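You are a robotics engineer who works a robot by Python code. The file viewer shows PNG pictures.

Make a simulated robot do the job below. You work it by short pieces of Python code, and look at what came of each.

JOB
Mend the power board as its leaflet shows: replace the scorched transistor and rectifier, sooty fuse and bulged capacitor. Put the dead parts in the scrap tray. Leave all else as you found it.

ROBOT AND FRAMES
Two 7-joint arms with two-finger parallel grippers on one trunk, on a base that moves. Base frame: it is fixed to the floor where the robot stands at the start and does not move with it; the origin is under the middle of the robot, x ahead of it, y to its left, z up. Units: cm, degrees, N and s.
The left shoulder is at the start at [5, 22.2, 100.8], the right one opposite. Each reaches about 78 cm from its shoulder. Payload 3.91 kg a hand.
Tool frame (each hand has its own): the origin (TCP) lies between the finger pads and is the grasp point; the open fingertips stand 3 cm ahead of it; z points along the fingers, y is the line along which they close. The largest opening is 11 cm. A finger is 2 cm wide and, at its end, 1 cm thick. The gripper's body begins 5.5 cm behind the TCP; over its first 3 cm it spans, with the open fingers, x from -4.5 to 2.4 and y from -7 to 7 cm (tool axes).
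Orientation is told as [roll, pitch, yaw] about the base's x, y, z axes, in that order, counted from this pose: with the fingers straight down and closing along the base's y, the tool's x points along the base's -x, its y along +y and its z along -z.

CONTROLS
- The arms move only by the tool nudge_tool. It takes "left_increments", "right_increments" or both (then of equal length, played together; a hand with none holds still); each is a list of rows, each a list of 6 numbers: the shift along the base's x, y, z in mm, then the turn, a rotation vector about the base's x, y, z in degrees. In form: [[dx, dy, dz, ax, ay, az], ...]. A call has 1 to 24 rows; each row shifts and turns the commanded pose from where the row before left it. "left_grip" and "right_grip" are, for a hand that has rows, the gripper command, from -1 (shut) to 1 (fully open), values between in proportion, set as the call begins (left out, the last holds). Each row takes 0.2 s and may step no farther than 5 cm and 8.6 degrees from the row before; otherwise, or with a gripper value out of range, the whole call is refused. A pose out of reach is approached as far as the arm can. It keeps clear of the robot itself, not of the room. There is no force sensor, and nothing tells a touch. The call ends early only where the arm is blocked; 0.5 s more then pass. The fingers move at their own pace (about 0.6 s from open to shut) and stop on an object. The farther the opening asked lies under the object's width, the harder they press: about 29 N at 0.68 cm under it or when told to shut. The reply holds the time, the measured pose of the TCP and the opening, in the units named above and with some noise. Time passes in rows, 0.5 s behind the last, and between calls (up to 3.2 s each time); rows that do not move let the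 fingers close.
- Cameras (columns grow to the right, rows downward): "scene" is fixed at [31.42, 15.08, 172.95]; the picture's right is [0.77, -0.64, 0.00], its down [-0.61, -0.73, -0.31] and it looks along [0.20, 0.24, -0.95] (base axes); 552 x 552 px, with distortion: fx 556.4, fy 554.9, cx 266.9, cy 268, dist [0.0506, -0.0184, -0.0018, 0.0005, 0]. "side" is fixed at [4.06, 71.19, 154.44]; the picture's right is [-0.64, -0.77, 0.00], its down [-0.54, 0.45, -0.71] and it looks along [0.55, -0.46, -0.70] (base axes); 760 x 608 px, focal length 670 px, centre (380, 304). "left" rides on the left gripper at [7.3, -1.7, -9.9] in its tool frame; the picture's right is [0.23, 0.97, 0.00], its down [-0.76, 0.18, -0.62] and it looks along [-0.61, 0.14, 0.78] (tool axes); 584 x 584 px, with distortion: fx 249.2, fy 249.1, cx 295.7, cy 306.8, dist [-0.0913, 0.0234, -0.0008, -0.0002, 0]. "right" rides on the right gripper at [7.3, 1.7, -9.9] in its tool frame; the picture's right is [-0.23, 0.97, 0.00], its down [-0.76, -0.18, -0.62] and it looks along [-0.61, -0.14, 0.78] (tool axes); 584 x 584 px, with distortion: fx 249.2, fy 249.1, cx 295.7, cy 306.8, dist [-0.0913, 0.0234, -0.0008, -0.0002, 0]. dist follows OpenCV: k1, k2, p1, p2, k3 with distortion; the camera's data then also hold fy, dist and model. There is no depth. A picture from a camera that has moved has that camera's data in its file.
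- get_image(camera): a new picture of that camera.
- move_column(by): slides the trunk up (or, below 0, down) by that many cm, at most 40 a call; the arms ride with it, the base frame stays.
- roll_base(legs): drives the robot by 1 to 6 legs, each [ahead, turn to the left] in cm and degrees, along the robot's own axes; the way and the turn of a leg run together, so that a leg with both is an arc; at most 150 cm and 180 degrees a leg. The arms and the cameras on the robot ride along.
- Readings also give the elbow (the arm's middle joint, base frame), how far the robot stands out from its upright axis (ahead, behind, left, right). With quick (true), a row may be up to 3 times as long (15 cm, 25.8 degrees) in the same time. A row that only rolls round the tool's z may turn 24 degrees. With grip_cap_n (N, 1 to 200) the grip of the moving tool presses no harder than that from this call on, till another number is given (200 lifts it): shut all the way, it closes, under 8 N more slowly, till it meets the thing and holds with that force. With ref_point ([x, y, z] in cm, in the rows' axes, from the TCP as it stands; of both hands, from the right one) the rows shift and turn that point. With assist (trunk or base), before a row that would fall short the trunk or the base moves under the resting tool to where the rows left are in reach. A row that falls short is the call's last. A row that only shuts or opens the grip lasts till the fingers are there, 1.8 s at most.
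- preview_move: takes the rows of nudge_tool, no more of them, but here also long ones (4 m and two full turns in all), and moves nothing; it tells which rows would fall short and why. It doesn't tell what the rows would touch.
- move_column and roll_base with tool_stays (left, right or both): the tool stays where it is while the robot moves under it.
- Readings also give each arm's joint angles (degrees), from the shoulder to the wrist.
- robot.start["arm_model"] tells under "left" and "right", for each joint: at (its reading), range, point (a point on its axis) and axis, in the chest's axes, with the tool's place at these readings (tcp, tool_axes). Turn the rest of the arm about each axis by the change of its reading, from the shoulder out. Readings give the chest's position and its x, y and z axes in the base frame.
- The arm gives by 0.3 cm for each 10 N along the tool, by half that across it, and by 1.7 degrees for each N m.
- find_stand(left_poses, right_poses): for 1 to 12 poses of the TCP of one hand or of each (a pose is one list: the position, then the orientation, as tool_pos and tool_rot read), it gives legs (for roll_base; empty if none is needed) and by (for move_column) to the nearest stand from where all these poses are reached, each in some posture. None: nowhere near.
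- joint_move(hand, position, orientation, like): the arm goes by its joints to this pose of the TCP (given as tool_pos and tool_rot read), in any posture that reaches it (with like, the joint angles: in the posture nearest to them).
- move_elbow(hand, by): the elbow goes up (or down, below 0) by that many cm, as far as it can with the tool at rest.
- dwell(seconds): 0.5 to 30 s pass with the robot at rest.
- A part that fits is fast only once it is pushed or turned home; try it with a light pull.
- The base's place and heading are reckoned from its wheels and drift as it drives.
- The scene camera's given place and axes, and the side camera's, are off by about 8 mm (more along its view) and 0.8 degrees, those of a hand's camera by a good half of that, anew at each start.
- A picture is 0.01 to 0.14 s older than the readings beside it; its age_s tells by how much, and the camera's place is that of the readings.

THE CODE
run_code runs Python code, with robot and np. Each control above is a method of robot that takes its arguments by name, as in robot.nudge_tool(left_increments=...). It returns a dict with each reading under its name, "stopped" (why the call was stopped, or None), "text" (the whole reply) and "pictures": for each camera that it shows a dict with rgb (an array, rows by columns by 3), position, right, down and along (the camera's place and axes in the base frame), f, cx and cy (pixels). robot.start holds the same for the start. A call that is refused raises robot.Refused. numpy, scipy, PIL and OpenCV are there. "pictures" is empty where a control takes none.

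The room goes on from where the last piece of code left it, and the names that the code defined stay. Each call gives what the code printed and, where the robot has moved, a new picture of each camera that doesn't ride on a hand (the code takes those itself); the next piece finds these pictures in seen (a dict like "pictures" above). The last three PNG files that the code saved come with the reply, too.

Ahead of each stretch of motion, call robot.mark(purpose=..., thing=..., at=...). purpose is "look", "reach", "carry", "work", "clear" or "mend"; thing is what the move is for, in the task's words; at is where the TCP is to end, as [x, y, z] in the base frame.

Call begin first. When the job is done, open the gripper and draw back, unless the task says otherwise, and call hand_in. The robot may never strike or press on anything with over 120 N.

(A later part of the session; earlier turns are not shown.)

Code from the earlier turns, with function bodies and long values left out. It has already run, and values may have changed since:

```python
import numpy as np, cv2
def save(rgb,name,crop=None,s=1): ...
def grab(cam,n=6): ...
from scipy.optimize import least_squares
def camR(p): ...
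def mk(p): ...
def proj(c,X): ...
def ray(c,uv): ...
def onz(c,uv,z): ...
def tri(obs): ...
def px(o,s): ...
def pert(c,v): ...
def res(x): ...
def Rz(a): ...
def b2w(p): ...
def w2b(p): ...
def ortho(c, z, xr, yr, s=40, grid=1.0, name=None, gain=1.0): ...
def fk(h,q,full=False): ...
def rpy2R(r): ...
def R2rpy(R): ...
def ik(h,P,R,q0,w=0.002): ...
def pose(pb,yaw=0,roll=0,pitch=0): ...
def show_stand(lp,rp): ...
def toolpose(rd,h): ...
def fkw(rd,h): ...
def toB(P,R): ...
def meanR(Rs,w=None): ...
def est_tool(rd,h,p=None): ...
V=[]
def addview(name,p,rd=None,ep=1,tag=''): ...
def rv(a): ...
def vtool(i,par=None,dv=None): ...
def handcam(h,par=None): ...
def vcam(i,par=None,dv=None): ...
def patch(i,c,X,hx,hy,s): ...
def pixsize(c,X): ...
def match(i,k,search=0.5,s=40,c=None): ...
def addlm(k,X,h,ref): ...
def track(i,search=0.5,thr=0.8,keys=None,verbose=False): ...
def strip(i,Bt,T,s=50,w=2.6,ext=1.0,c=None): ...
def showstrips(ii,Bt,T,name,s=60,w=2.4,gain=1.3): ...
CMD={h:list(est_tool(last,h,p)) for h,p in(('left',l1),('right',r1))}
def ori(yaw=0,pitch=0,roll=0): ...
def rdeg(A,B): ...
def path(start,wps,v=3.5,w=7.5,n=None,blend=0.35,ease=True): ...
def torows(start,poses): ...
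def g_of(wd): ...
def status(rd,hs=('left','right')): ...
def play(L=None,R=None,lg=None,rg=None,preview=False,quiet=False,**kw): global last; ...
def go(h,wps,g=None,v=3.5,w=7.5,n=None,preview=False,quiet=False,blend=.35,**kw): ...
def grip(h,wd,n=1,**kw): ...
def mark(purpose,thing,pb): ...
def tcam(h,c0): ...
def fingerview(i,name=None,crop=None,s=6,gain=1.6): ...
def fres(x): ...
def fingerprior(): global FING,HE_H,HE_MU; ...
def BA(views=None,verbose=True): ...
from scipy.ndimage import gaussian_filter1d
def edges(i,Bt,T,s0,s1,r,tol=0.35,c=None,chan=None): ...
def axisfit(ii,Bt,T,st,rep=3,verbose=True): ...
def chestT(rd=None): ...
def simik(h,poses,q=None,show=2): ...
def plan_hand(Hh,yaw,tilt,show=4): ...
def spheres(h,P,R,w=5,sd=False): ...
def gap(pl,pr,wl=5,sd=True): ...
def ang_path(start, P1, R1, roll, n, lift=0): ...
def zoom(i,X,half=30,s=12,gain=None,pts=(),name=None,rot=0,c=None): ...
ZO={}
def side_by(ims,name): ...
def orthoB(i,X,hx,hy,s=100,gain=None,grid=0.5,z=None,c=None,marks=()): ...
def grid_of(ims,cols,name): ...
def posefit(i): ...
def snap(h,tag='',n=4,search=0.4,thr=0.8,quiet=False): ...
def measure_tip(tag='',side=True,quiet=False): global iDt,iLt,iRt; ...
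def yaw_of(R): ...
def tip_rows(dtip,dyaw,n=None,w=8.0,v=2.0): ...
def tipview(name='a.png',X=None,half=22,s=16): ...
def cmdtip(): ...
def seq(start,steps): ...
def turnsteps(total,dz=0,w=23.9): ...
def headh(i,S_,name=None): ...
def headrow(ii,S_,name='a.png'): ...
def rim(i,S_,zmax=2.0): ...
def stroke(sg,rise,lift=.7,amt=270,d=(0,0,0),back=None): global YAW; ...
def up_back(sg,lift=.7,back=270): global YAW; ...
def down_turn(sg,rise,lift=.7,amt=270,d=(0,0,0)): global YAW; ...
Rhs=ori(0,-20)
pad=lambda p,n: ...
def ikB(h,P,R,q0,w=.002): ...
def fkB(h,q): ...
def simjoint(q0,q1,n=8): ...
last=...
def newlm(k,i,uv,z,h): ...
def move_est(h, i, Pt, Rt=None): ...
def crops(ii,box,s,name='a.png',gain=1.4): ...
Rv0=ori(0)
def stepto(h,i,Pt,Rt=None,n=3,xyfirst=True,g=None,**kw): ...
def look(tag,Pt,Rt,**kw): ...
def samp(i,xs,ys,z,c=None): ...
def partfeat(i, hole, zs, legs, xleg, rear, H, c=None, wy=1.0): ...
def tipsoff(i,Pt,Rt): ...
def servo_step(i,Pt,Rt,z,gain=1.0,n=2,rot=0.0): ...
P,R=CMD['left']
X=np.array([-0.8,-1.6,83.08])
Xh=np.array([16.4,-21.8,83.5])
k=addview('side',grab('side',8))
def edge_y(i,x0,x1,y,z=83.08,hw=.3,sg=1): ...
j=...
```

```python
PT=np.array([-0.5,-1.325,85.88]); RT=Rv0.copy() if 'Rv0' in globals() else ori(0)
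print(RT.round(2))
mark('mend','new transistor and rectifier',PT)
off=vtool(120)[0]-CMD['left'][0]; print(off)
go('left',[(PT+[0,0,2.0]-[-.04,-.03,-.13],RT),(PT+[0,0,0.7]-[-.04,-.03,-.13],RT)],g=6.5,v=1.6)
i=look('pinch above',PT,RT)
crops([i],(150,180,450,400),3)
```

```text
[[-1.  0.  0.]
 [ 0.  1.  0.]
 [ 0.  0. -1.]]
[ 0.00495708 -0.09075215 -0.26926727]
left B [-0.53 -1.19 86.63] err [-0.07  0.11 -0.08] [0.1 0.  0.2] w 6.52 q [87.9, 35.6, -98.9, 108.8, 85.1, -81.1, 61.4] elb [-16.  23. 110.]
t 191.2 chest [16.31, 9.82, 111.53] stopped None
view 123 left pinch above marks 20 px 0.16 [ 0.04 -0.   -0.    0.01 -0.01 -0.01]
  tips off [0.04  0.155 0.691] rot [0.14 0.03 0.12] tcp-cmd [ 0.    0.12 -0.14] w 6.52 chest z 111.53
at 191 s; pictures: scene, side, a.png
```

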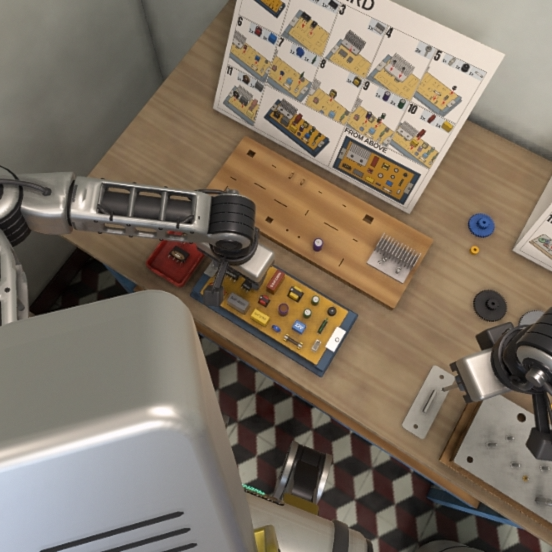

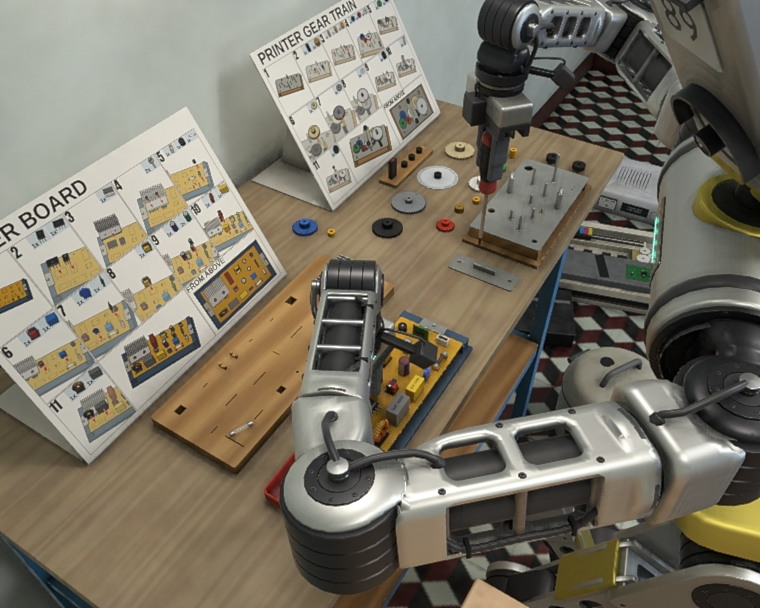

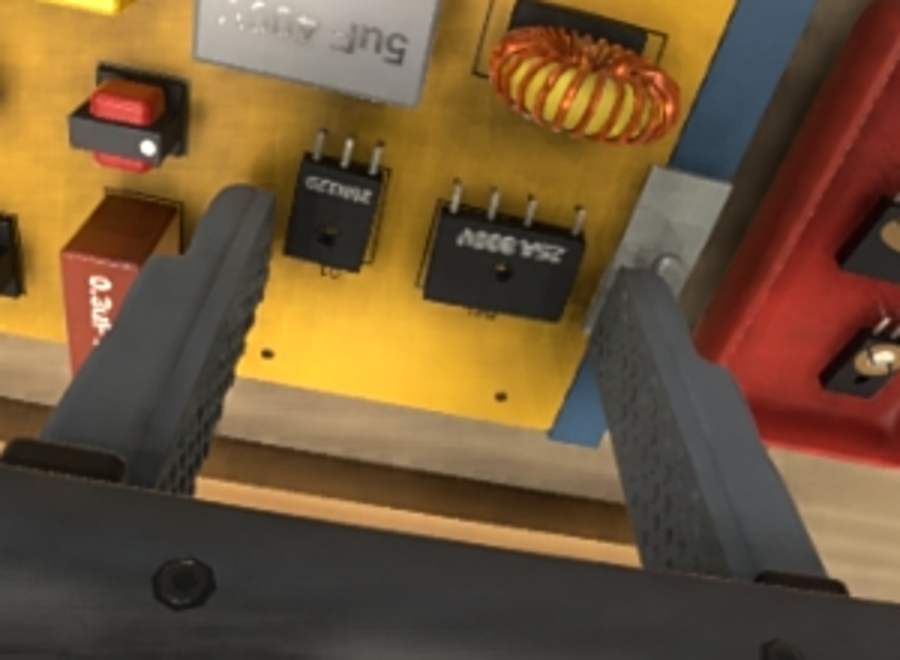

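```python
servo_step(i,PT,RT,0.02,gain=.6,n=2)
i=look('pinch down',PT,RT)
crops([i],(150,180,450,400),3)
```

```text
view 124 left pinch down marks 17 px 0.08 [ 0.07 -0.03  0.02  0.   -0.02 -0.05]
  tips off [ 0.025 -0.045  0.021] rot [ 0.1  -0.04  0.09] tcp-cmd [ 0.01  0.01 -0.14] w 6.52 chest z 111.53
at 192 s; pictures: scene, side, a.png
```

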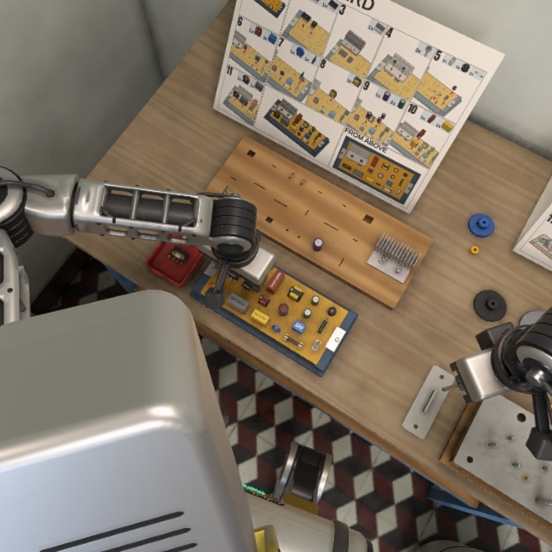

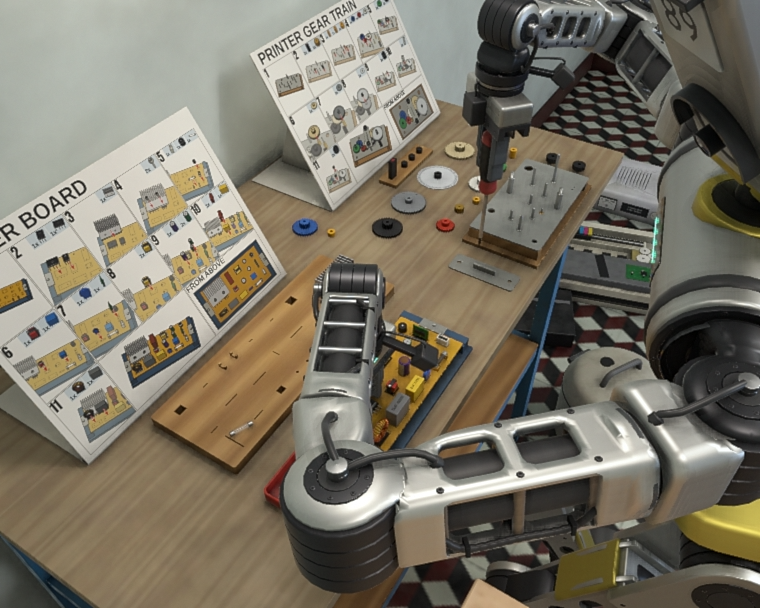

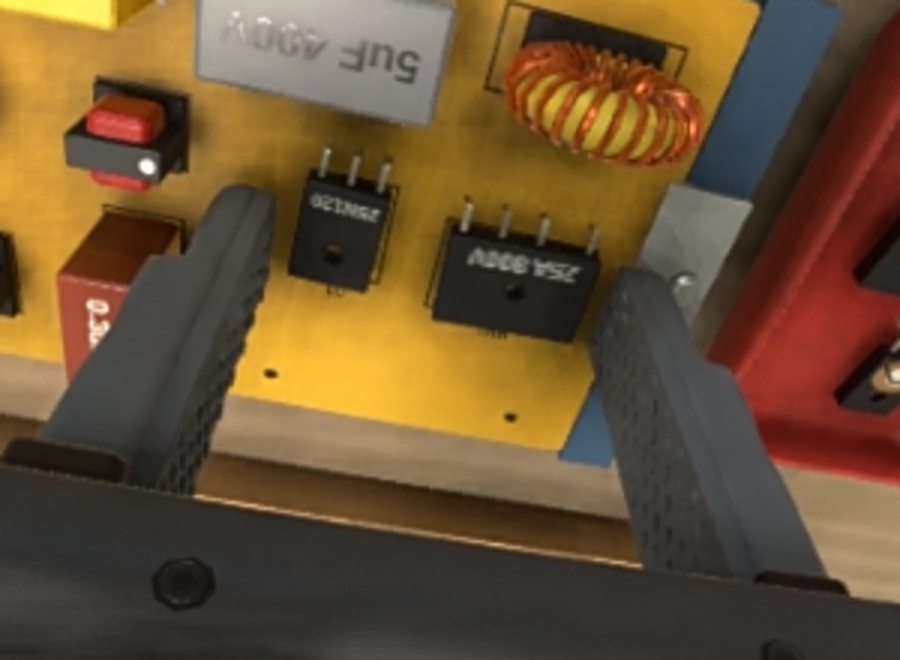

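```python
P,R=CMD['left']
play(L=[(P+[0,.04,-.01],R)]*2,lg=5.72,quiet=True)
i=look('pinch',PT,RT)
def holes(j): return [orthoB(j,np.array([-.45,y,83.08]),.8,.8,s=200,z=83.08,grid=.2,gain=2.2) for y in(0,-3.4)]
grid_of(holes(87)+holes(124)+holes(i),2,'b.png')
crops([i],(150,180,450,400),3)
```

```text
view 125 left pinch marks 17 px 0.11 [ 0.07 -0.02  0.03  0.01 -0.04 -0.04]
  tips off [ 0.036 -0.029  0.019] rot [ 0.1  -0.06  0.1 ] tcp-cmd [ 0.02 -0.01 -0.13] w 5.74 chest z 111.53
at 193 s; pictures: scene, side, b.png, a.png
```

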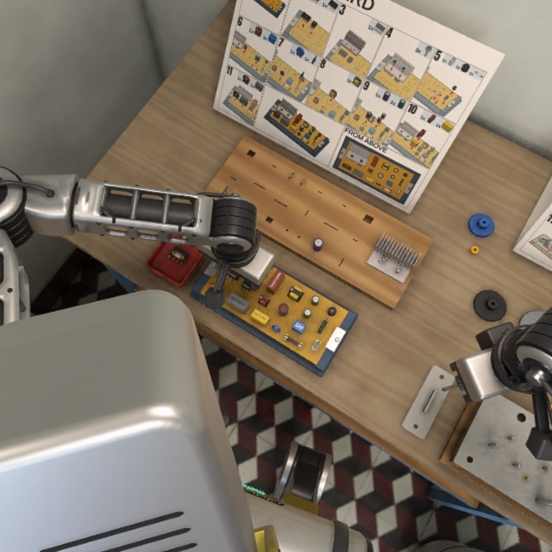

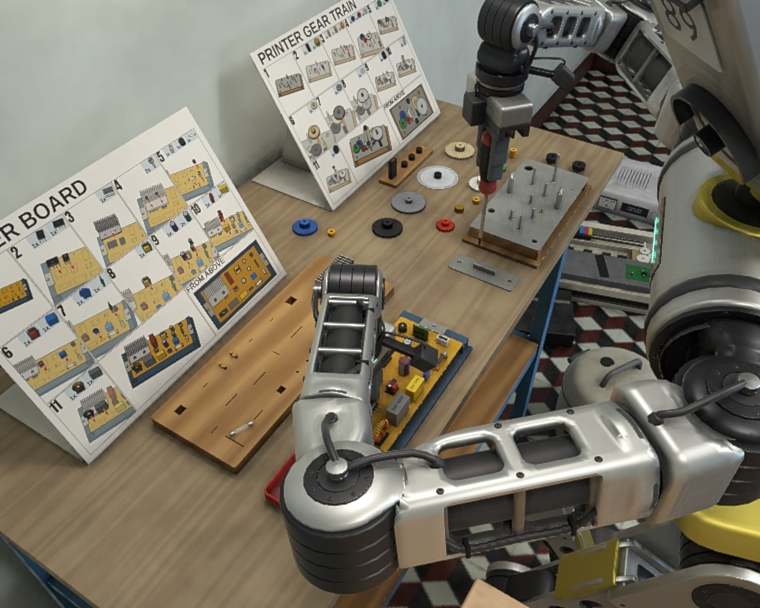

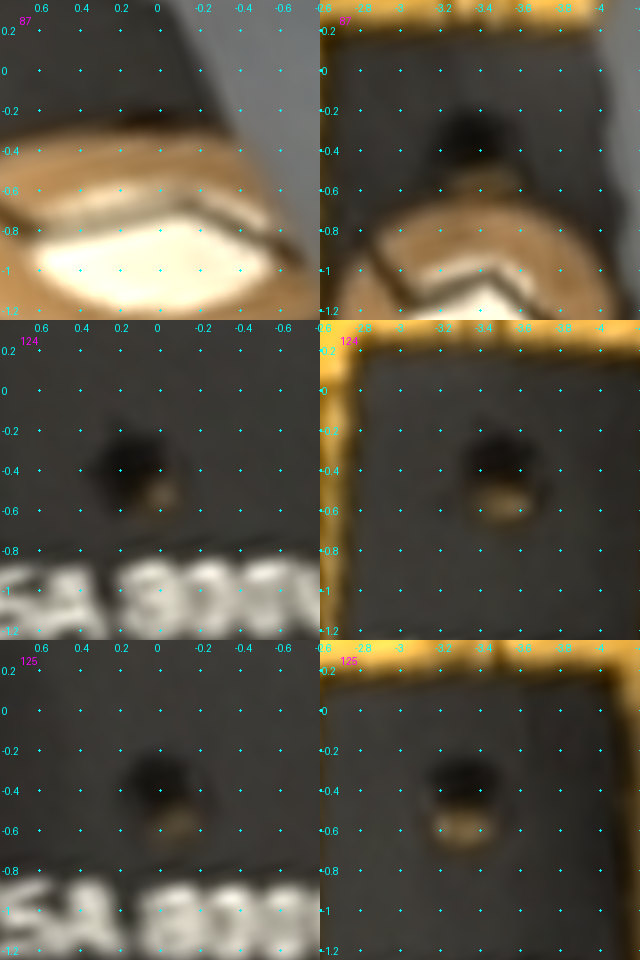

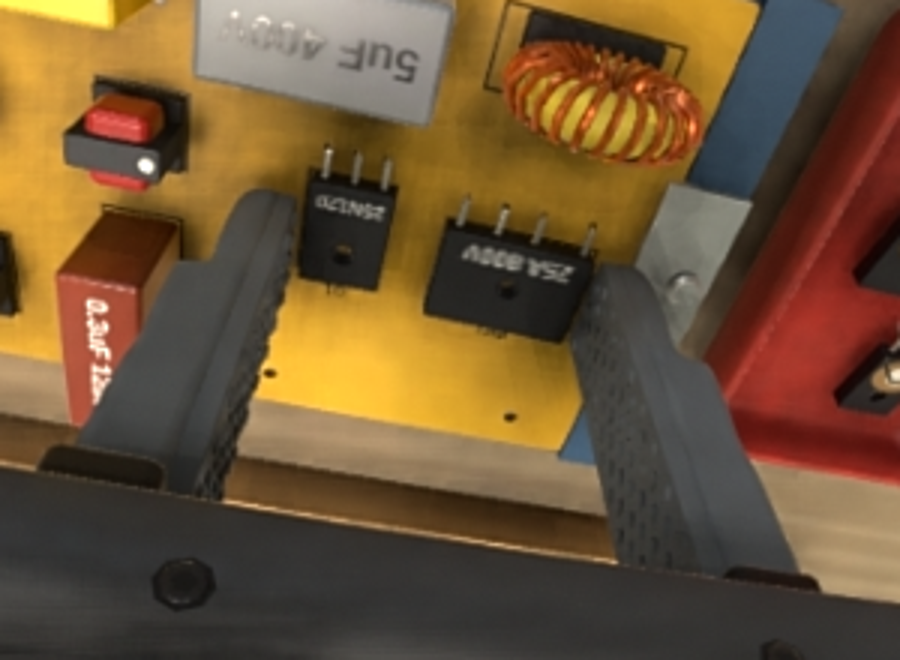

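```python
def holefit(j,c,z=83.08):
    # circle fit on the hole's rim by radial symmetric contrast
    best=None
    xs=np.arange(c[0]-.6,c[0]+.6,.01); ys=np.arange(c[1]-.6,c[1]+.6,.01); a=samp(j,xs,ys,z); 
    bg=np.median(a.reshape(-1,3),0); d=np.abs(a-bg).sum(2); d=np.clip(d,0,np.percentile(d,93))
    Xg,Yg=np.meshgrid(xs,ys,indexing='ij'); m=np.hypot(Xg-c[0],Yg-c[1])<.36
    w=np.clip(d-np.percentile(d[m],35),0,None)*m
    return round((w*Xg).sum()/w.sum(),3),round((w*Yg).sum()/w.sum(),3)
for j in(110,120,124,125): print(j,holefit(j,(-.45,.04)),holefit(j,(-.45,-3.39)),vcam(j)['C'].round(1))
for j in(75,87,124,125):
    print(j,'Q +y',[edge_y(j,a,a+.4,-2.58,hw=.2) for a in(-1.6,-1.2,-.65,-.25)],'B -y',[edge_y(j,a,a+.4,-1.55,sg=-1,hw=.25) for a in(-1.3,-.65,0)])
grid_of([orthoB(j,np.array([-0.8,-1.6,83.08]),2.2,3.4,s=95,z=83.08,marks=[(-.45,.02),(-.45,-3.39)]) for j in(124,125)]+[orthoB(j,np.array([-0.8,-1.6,83.08]),2.2,3.4,s=95,z=82.62,marks=[(-.45,.02),(-.45,-3.39)]) for j in(96,103)],2,'a.png')
```

```text
110 (np.float64(-0.409), np.float64(0.056)) (np.float64(-0.636), np.float64(-3.337)) [-7.9 -1.7 97. ]
120 (np.float64(-0.409), np.float64(0.145)) (np.float64(-0.413), np.float64(-3.495)) [-8.2 -5.1 99.7]
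124 (np.float64(-0.415), np.float64(0.141)) (np.float64(-0.424), np.float64(-3.516)) [-7.8 -3.1 95.7]
125 (np.float64(-0.414), np.float64(-0.002)) (np.float64(-0.451), np.float64(-3.344)) [-7.8 -3.1 95.7]
75 Q +y [-2.56, -2.565, -2.565, -2.565] B -y [-1.68, -1.68, -1.68]
87 Q +y [-2.58, -2.565, -2.57, -2.585] B -y [-1.67, -1.435, -1.485]
124 Q +y [-2.67, -2.69, -2.705, -2.73] B -y [-1.59, -1.585, -1.4]
125 Q +y [-2.535, -2.53, -2.535, -2.53] B -y [-1.565, -1.565, -1.575]
at 193 s; pictures: a.png
```

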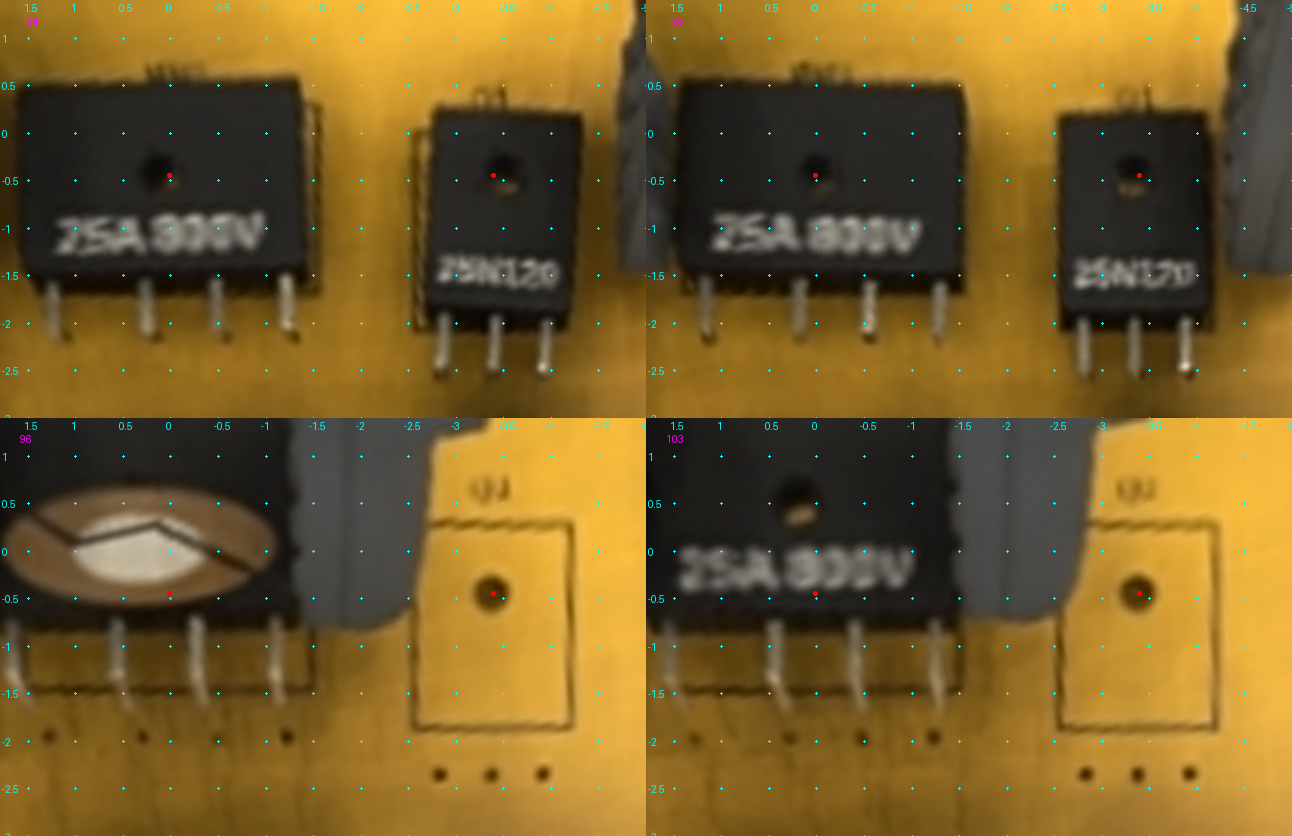

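```python
OFFL=np.array([-.04,-.03,-.13])
HP=np.array([16.44,-21.81,85.73]); HR=Rz(0.2)@Rhs
P,R=CMD['left']
wp=[(P+[0,0,2.2],R),(np.array([4,-6,90.6]),ori(0,-6)),(np.array([14.6,-20.5,90.6]),HR),(HP+[-0.3,0,2.6]-OFFL,HR)]
p=path((P+[0,0,.9],R),wp)
print(len(p)); simik('left',p,show=3); print([round(gap(q,CMD['right'],7.7),1) for q in p])
go('left',wp,preview=True)
```

```text
10
0 [ 89.  34. -98. 108.  87. -82.  61.] 0.0 elb [-16.  22. 111.]
3 [ 91.  20. -96.  97.  83. -81.  65.] 0.0 elb [-11.  16. 112.]
6 [ 91.   4. -96.  80.  77. -77.  66.] 0.0 elb [ -8.   8. 112.]
9 [ 88. -10. -98.  59.  74. -72.  61.] 0.0 elb [ -8.   1. 110.]
[24.1, 22.1, 19.9, 17.6, 15.3, 13.1, 11.1, 9.4, 8.6, 8.8]
preview: every row is in reach
at 193 s; pictures: scene, side
```

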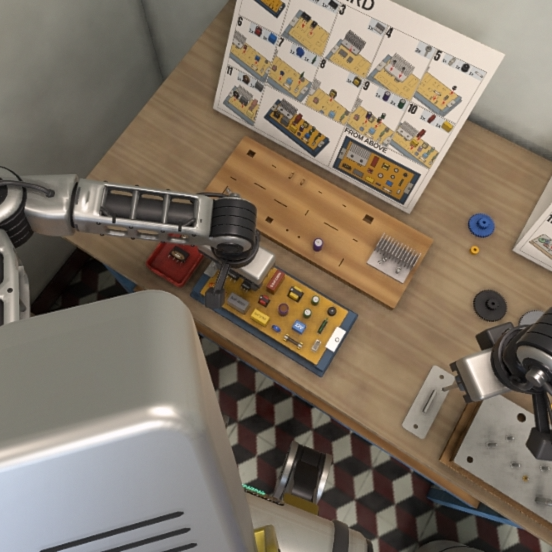

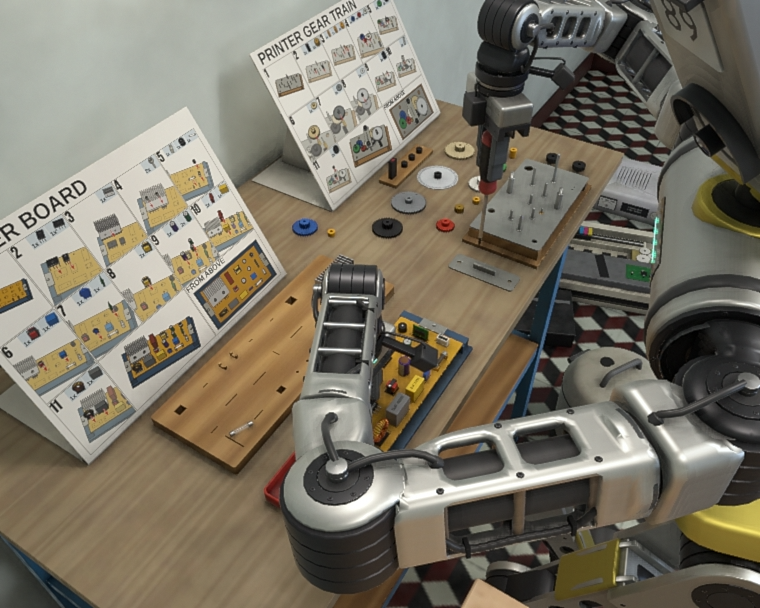

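```python
P,R=CMD['left']
mark('clear','new transistor and rectifier',P+[0,0,1])
play(L=[(P,R),(P+[0,0,.9],R)],lg=6.3,quiet=True)
iQ10=snap('left','squared'); print(holefit(iQ10,(-.45,.04)),holefit(iQ10,(-.45,-3.39)))
mark('reach','heat sink',HP)
go('left',wp,g=7.7)
i=look('hs above',HP,HR)
crops([86,i],(150,130,450,400),2.5)
```

```text
view 126 left squared marks 18 px 0.17 [ 0.07  0.03  0.01  0.01 -0.02 -0.04]
(np.float64(-0.418), np.float64(-0.003)) (np.float64(-0.446), np.float64(-3.343))
left B [ 16.19 -21.87  88.39] err [ 0.01 -0.09 -0.07] [-0.   0.2  0.1] w 7.68 q [86.0, -10.6, -96.6, 58.7, 72.2, -72.8, 61.1] elb [ -7.   1. 110.]
t 196.3 chest [16.5, 9.95, 111.98] stopped None
view 127 left hs above marks 10 px 0.13 [ 0.06  0.01 -0.06 -0.02 -0.03 -0.04]
  tips off [-0.183 -0.072  2.544] rot [-0.01  0.14  0.11] tcp-cmd [ 0.08 -0.1  -0.18] w 7.68 chest z 111.98
at 196 s; pictures: scene, side, a.png
```

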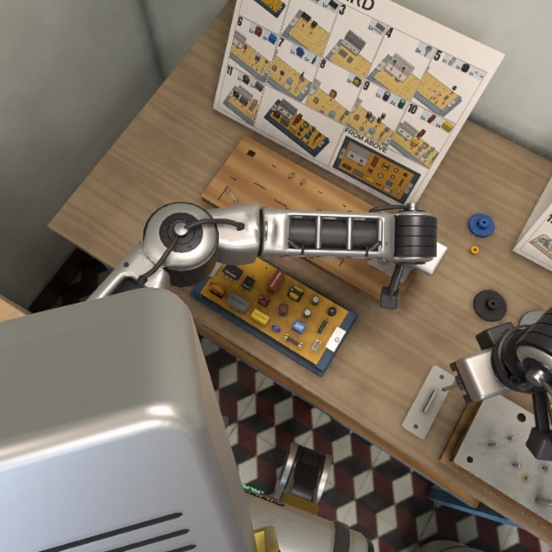

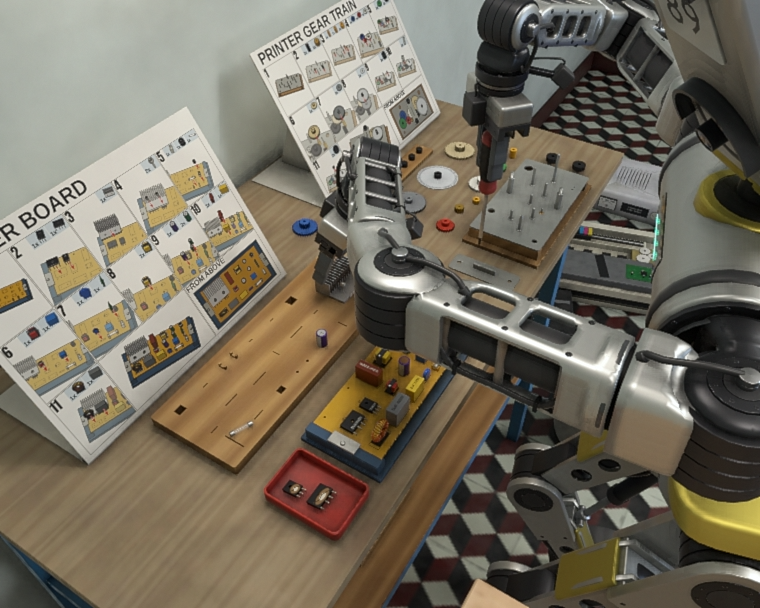

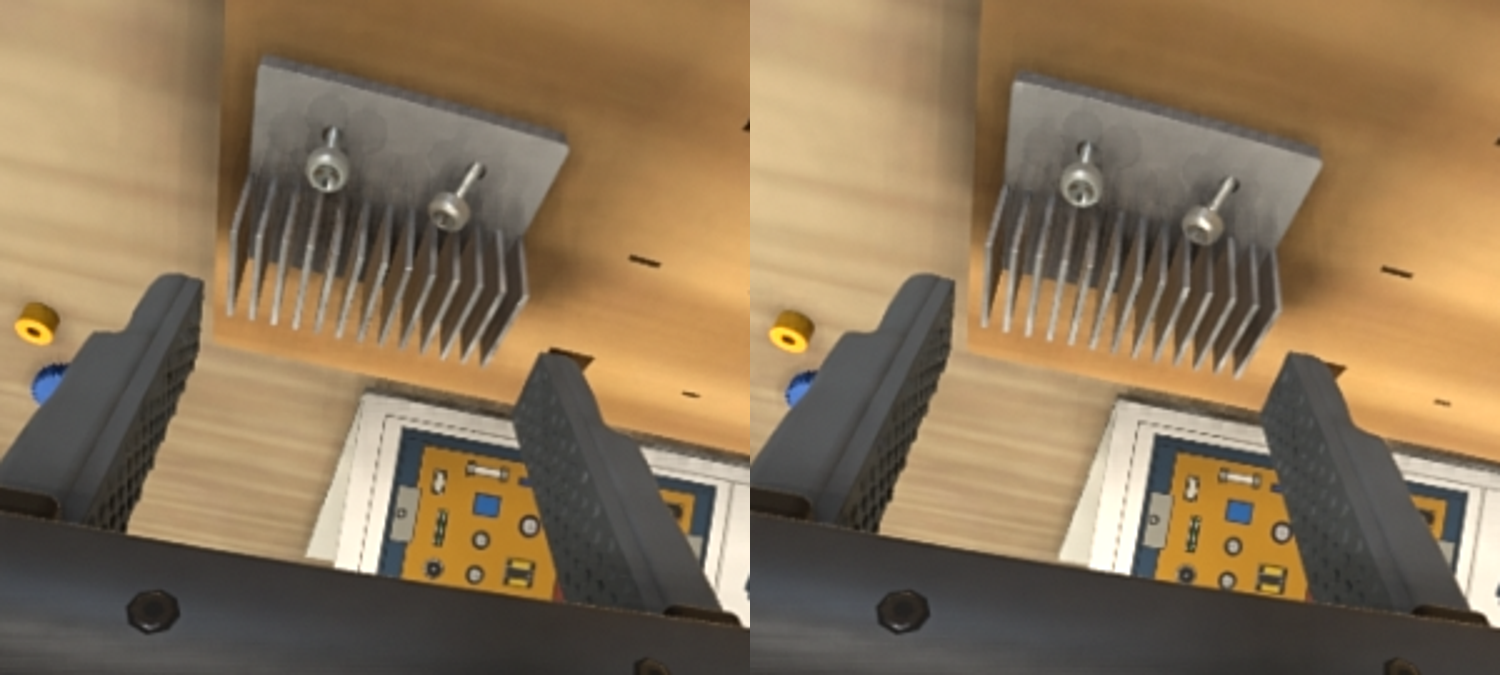

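```python
iH11=i
grid_of([orthoB(73,np.array([.9,-1.7,83.4]),3.2,4.2,s=80,z=83.4),orthoB(73,np.array([2.2,-1.7,86.0]),3.2,4.2,s=80,z=86.0),orthoB(71,np.array([.9,-1.7,83.4]),3.2,4.2,s=80,z=83.4),orthoB(71,np.array([2.2,-1.7,86.0]),3.2,4.2,s=80,z=86.0)],2,'a.png')
crops([73],(230,170,390,330),7,'b.png')
for j in(71,72,73,17,61): print(j,vcam(j)['C'].round(2))
```

```text
71 [ -8.73  -1.67 104.77]
72 [-8.71 -3.38 96.13]
73 [-8.64 -3.45 94.  ]
17 [-6.87 17.61 97.45]
61 [-6.86 17.6  97.5 ]
at 196 s; pictures: a.png, b.png
```

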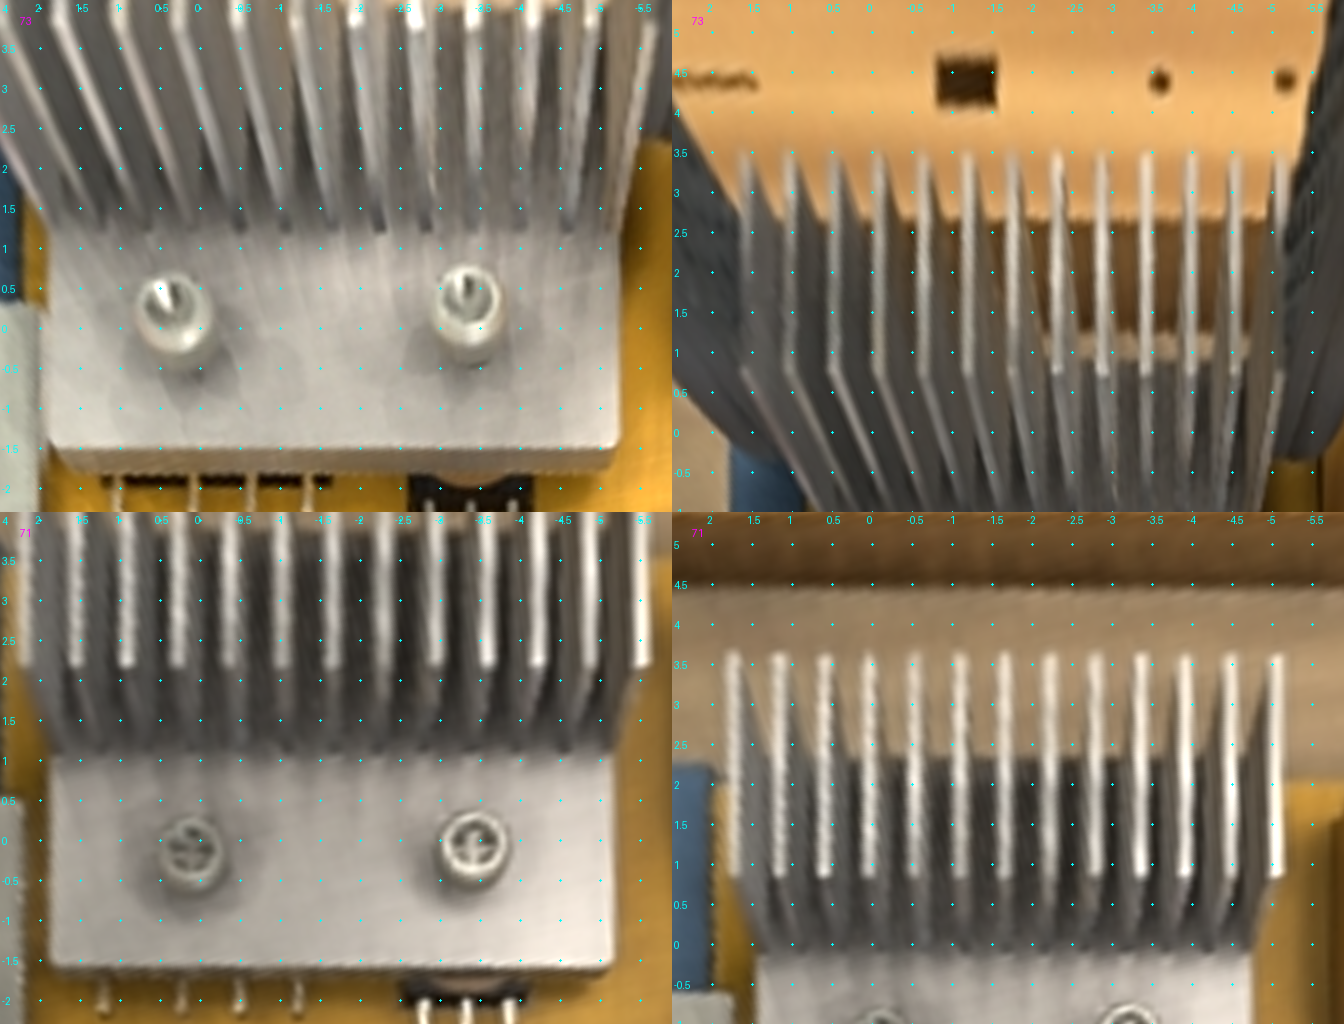

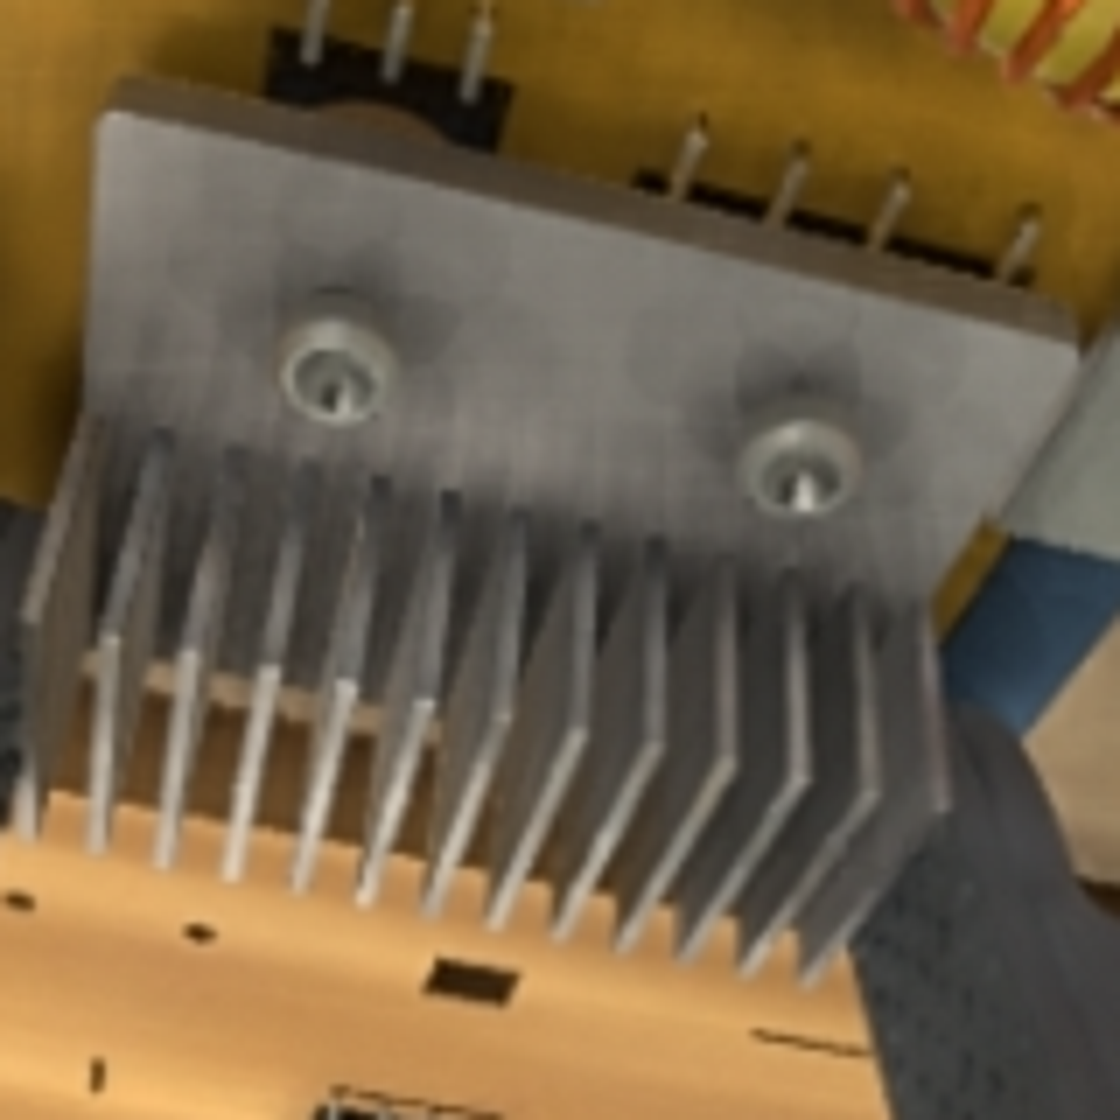

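```python
HC=np.array([1.1,-1.68,83.5])
def hs_T(p): R=rv(p[3:]); return lambda X:(np.atleast_2d(X)-HC)@R.T+HC+p[:3]
def hs_feats(M):
    F=[]; zf,zt=M['zf'],M['zt']
    for y in np.linspace(-4.6,1.2,6): F.append(('front',[M['xf'],y,zf],[1,0,0],[0,1,0],.4,'edge+'))
    for x in(-1.1,-.4,.3): F.append(('left',[x,M['yl'],zf],[0,-1,0],[1,0,0],.3,'col')); F.append(('right',[x,M['yr'],zf],[0,1,0],[1,0,0],.3,'col'))
    for k in range(1,12):
        y=M['y0']+(M['y1']-M['y0'])*k/12
        for x in(1.7,3.2): F.append(('fin',[x,y,zt],[0,1,0],[1,0,0],.4,'ridge'))
        F.append(('end',[M['xe'],y,zt],[-1,0,0],[0,1,0],.02,'col'))
    return F
def hs_meas(i,p,M,hw=.22):
    c=vcam(i); T=hs_T(p); img=np.asarray(c['rgb'],np.float32); out=[]; ts=np.arange(-hw-.12,hw+.12,.005)
    for n,(nm,X,nv,av,hl,kind) in enumerate(hs_feats(M)):
        X,nv,av=map(np.array,(X,nv,av)); G=X+ts[:,None,None]*nv+np.linspace(-hl,hl,9)[None,:,None]*av
        uv=proj(c,T(G.reshape(-1,3))).reshape(len(ts),9,2).astype(np.float32); a=cv2.remap(img,uv[...,0],uv[...,1],cv2.INTER_CUBIC).mean(1)
        if kind=='edge+': g=gaussian_filter1d(a[:,2],6,order=1)
        elif kind=='col': g=gaussian_filter1d(a[:,2],6,order=1)
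        else: g=-gaussian_filter1d(a[:,2],10,order=2)
        m=np.abs(ts)<=hw; j=np.where(m)[0][g[m].argmax()]
        if abs(ts[j])<hw-.006: out.append((n,proj(c,T(X+ts[j]*nv))[0]))
    return out
def hs_res(i,p,M,ms,c=None):
    c=c or vcam(i); T=hs_T(p); F=hs_feats(M); r=[]
    for n,uv in ms:
        X,av=np.array(F[n][1]),np.array(F[n][3]); a,b=proj(c,T(np.array([X-.1*av,X+.1*av]))); d=(b-a)/np.linalg.norm(b-a); e=uv-(a+b)/2; r.append(d[0]*e[1]-d[1]*e[0])
    return np.array(r)
HM=dict(zf=83.5,zt=85.8,xf=-1.6,yl=1.82,yr=-5.18,y0=1.75,y1=-5.11,xe=3.8)
for it in range(3):
    ms={j:hs_meas(j,np.zeros(6),HM) for j in(71,72)}; ks=list(HM)
    s=least_squares(lambda x:np.concatenate([hs_res(j,np.zeros(6),dict(zip(ks,x)),ms[j]) for j in ms]),[HM[k] for k in ks],loss='soft_l1',f_scale=.2); HM=dict(zip(ks,s.x))
print({k:round(v,3) for k,v in HM.items()},np.median(np.abs(s.fun)))
def hs_pose(i,p0,fixrot=False,pr=1.0):
    p=np.array(p0,float); c=vcam(i)
    for it in range(3):
        ms=hs_meas(i,p,HM,.24 if it==0 else .14)
        s=least_squares(lambda x:np.r_[hs_res(i,x,HM,ms,c),(x[3:]-np.array(p0)[3:])*pr*.3],p,loss='soft_l1',f_scale=.15); p=s.x
    return p,len(ms),float(np.median(np.abs(s.fun)))
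for j in(71,72,73): p,n,e=hs_pose(j,np.zeros(6)); print(j,p.round(2),n,round(e,2))
for j in(84,85,86,127): p,n,e=hs_pose(j,[14.95,-20.1,-1.4,0,0,0]); print(j,p.round(2),n,round(e,2))
```

```text
{'zf': np.float64(83.567), 'zt': np.float64(85.726), 'xf': np.float64(-1.64), 'yl': np.float64(1.848), 'yr': np.float64(-5.155), 'y0': np.float64(1.789), 'y1': np.float64(-5.104), 'xe': np.float64(3.79)} 0.0891851592005301
71 [ 0.    0.    0.    0.22 -0.25 -0.02] 45 0.06
72 [-0.01 -0.    0.01 -0.09  0.21  0.04] 45 0.06
73 [-0.01 -0.06  0.05 -0.28  0.   -0.23] 45 0.08
84 [ 14.88 -20.17  -1.27  -0.37  -0.39   0.03] 45 0.1
85 [ 14.89 -20.19  -1.33  -0.11  -0.43   0.1 ] 45 0.1
86 [ 14.9  -20.19  -1.33  -0.31  -0.49   0.02] 45 0.09
127 [ 14.9  -20.16  -1.35  -0.45  -0.25  -0.01] 44 0.09
at 196 s; pictures: none, as the robot has not moved
```

```python
HP=np.array([16.45,-21.83,85.78]); HR=Rhs.copy()
e=tipsoff(iH11,HP,HR); P,R=CMD['left']; d=np.array([-e[0]+.04,-.3*e[1],-e[2]-.03]); print(e,d)
play(L=[(P+d*[1,1,.35],R),(P+d*[1,1,.8],R),(P+d,R)],quiet=True)
i=look('at fins',HP,HR); p,n,e=hs_pose(i,[14.9,-20.17,-1.35,0,0,0]); print(p.round(2),n,round(e,2))
crops([85,i],(150,130,450,400),2.5)
```

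```text
[-0.19319558 -0.04824646  2.49419055] [ 0.23319558  0.01447394 -2.52419055]
view 128 left at fins marks 10 px 0.2 [ 0.05 -0.05 -0.05 -0.02 -0.02 -0.11]
  tips off [ 0.062  0.012 -0.129] rot [-0.02  0.08  0.27] tcp-cmd [ 0.1  -0.06 -0.28] w 7.68 chest z 111.98
[ 14.87 -20.17  -1.33  -0.35  -0.28  -0.05] 45 0.1
at 197 s; pictures: scene, side, a.png
```

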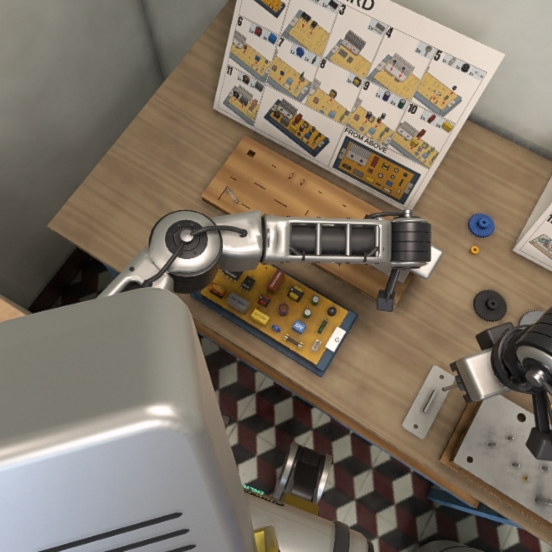

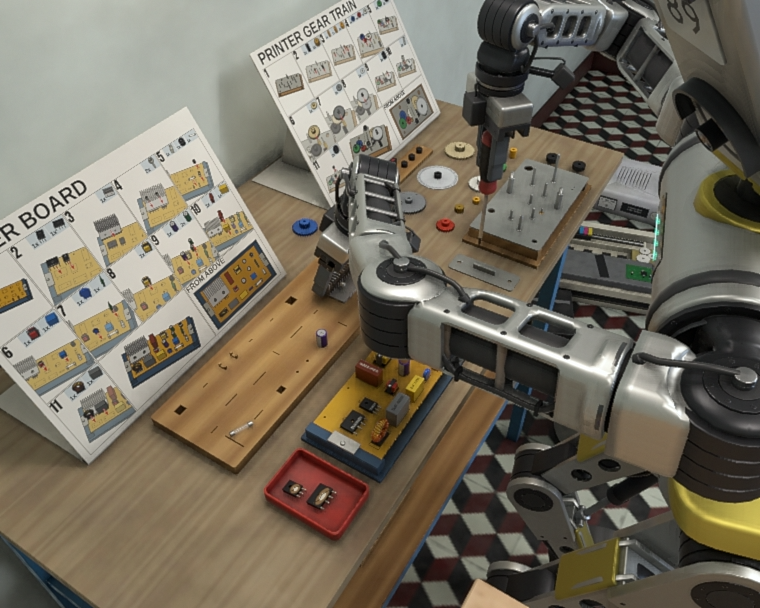

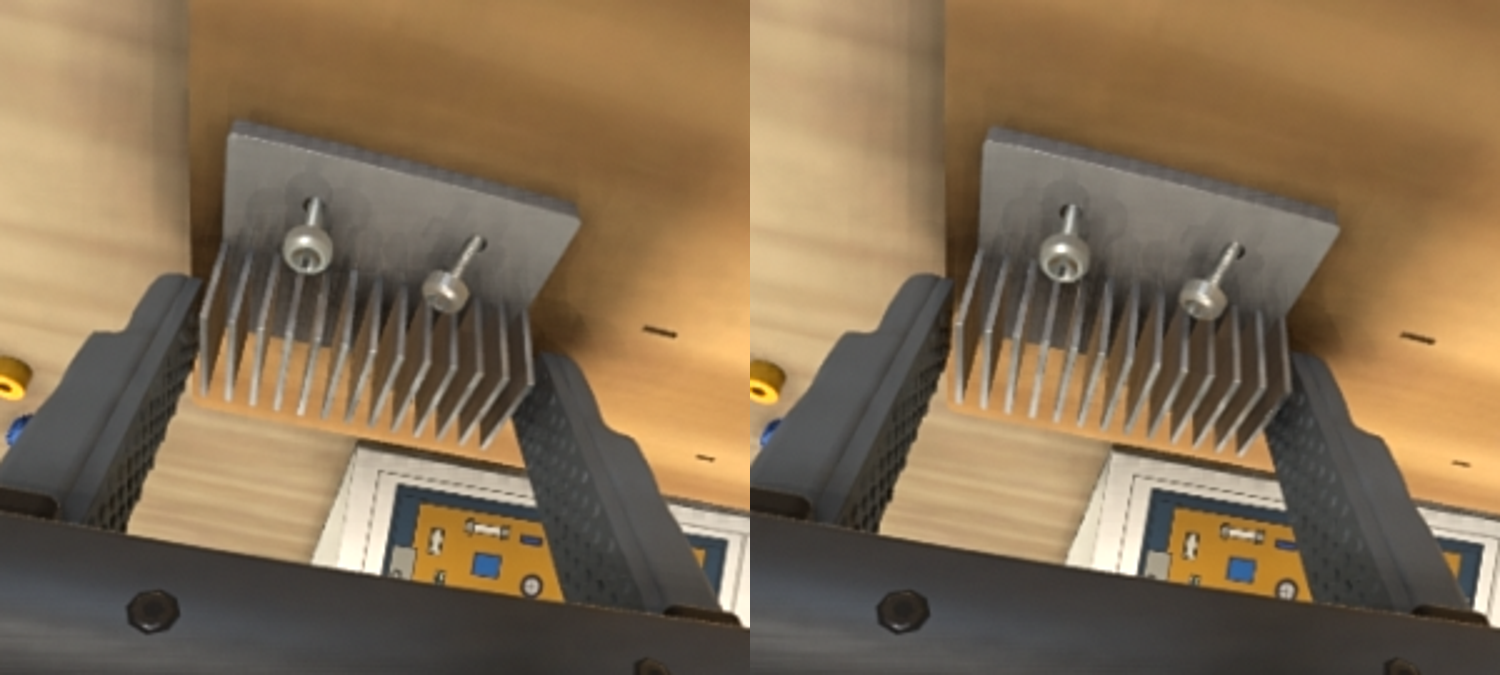

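```python
grip('left',6.1,n=1,quiet=True)
iH12=snap('left','hs regripped'); p,n,e=hs_pose(iH12,[14.9,-20.17,-1.35,0,0,0]); print(p.round(2),n,round(e,2),last['left_gripper_width'])
P,R=CMD['left']
mark('carry','heat sink',[1.55,-1.66,87.1])
play(L=[(P+[0,0,z],R) for z in(.25,.6,1.1,1.7,2.4)])
iH13=snap('left','hs lifted'); p,n,e=hs_pose(iH13,np.r_[p[:3]+vtool(iH13)[0]-vtool(iH12)[0],0,0,0]); print(p.round(2),n,round(e,2),last['left_gripper_width'])
crops([iH12,iH13],(200,160,420,340),3.5)
```

```text
view 129 left hs regripped marks 10 px 0.11 [ 0.05 -0.04 -0.05  0.   -0.03 -0.13]
[ 14.88 -20.18  -1.33  -0.41  -0.38  -0.08] 45 0.11 6.93
left B [ 16.41 -21.75  88.3 ] err [-0.    0.02 -0.03] [-0.1  0.1  0.2] w 6.93 q [87.1, -10.6, -97.8, 58.3, 74.0, -72.0, 60.9] elb [ -7.   1. 110.]
t 199.5 chest [16.45, 9.87, 111.64] stopped None
view 130 left hs lifted marks 9 px 0.13 [ 0.04 -0.05 -0.08  0.02  0.01 -0.09]
[ 14.88 -20.1    1.23  -0.3   -1.35   0.06] 42 0.15 6.93
at 200 s; pictures: scene, side, a.png
```

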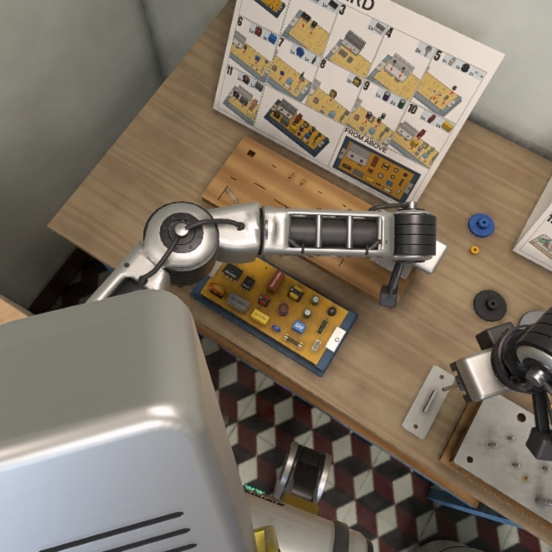

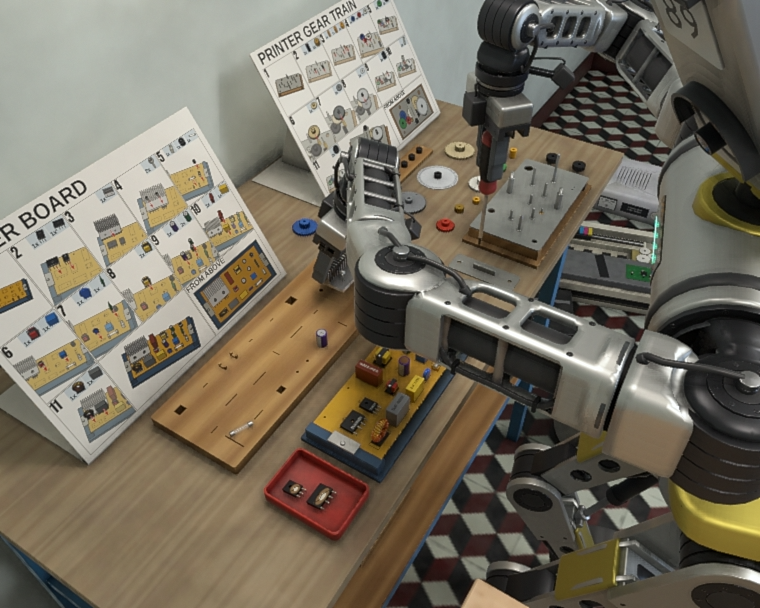

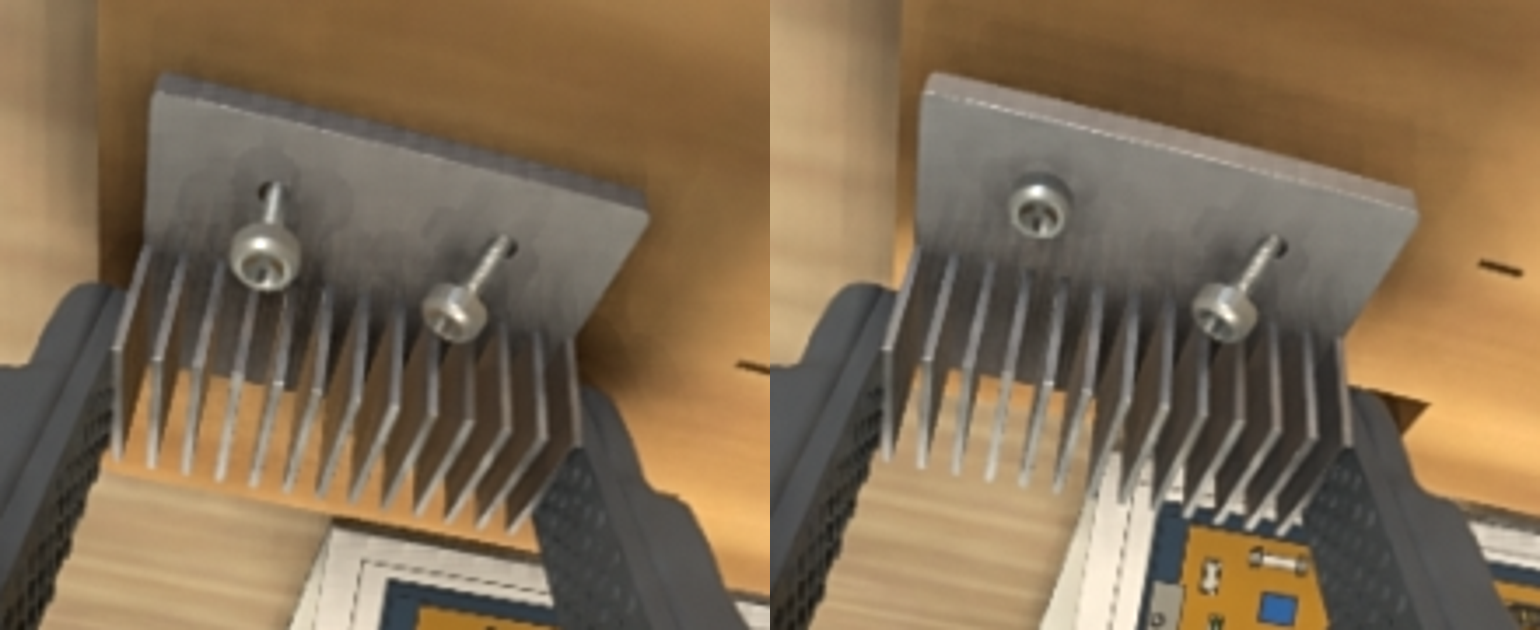

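```python
def hs_cam(i,p):
    # camera of view i in the sink's seated frame
    c=vcam(i); R=rv(p[3:]); c=dict(c); c['C']=R.T@(c['C']-HC-p[:3])+HC; c['R']=R.T@c['R']; return c
pr=np.array([14.88,-20.17,-1.33,-.35,-.35,0])
ims=[]
for j in(127,129,86): ims.append(zoom(j,np.array([-.3,-.3,84.6]),20,14,c=hs_cam(j,pr))); print(j,ZO[j](0,0))
side_by(ims,'a.png')
side_by([zoom(121,np.array([14.5,-21.8,83]),14,22),zoom(addview('side',grab('side',8)),np.array([14.5,-21.8,85.3]),20,15)],'b.png'); print(ZO[121](0,0))
```

```text
127 (314.5, 194.5)
129 (315.5, 224.5)
86 (313.5, 188.5)
(373.5, 250.5)
at 200 s; pictures: a.png, b.png
```

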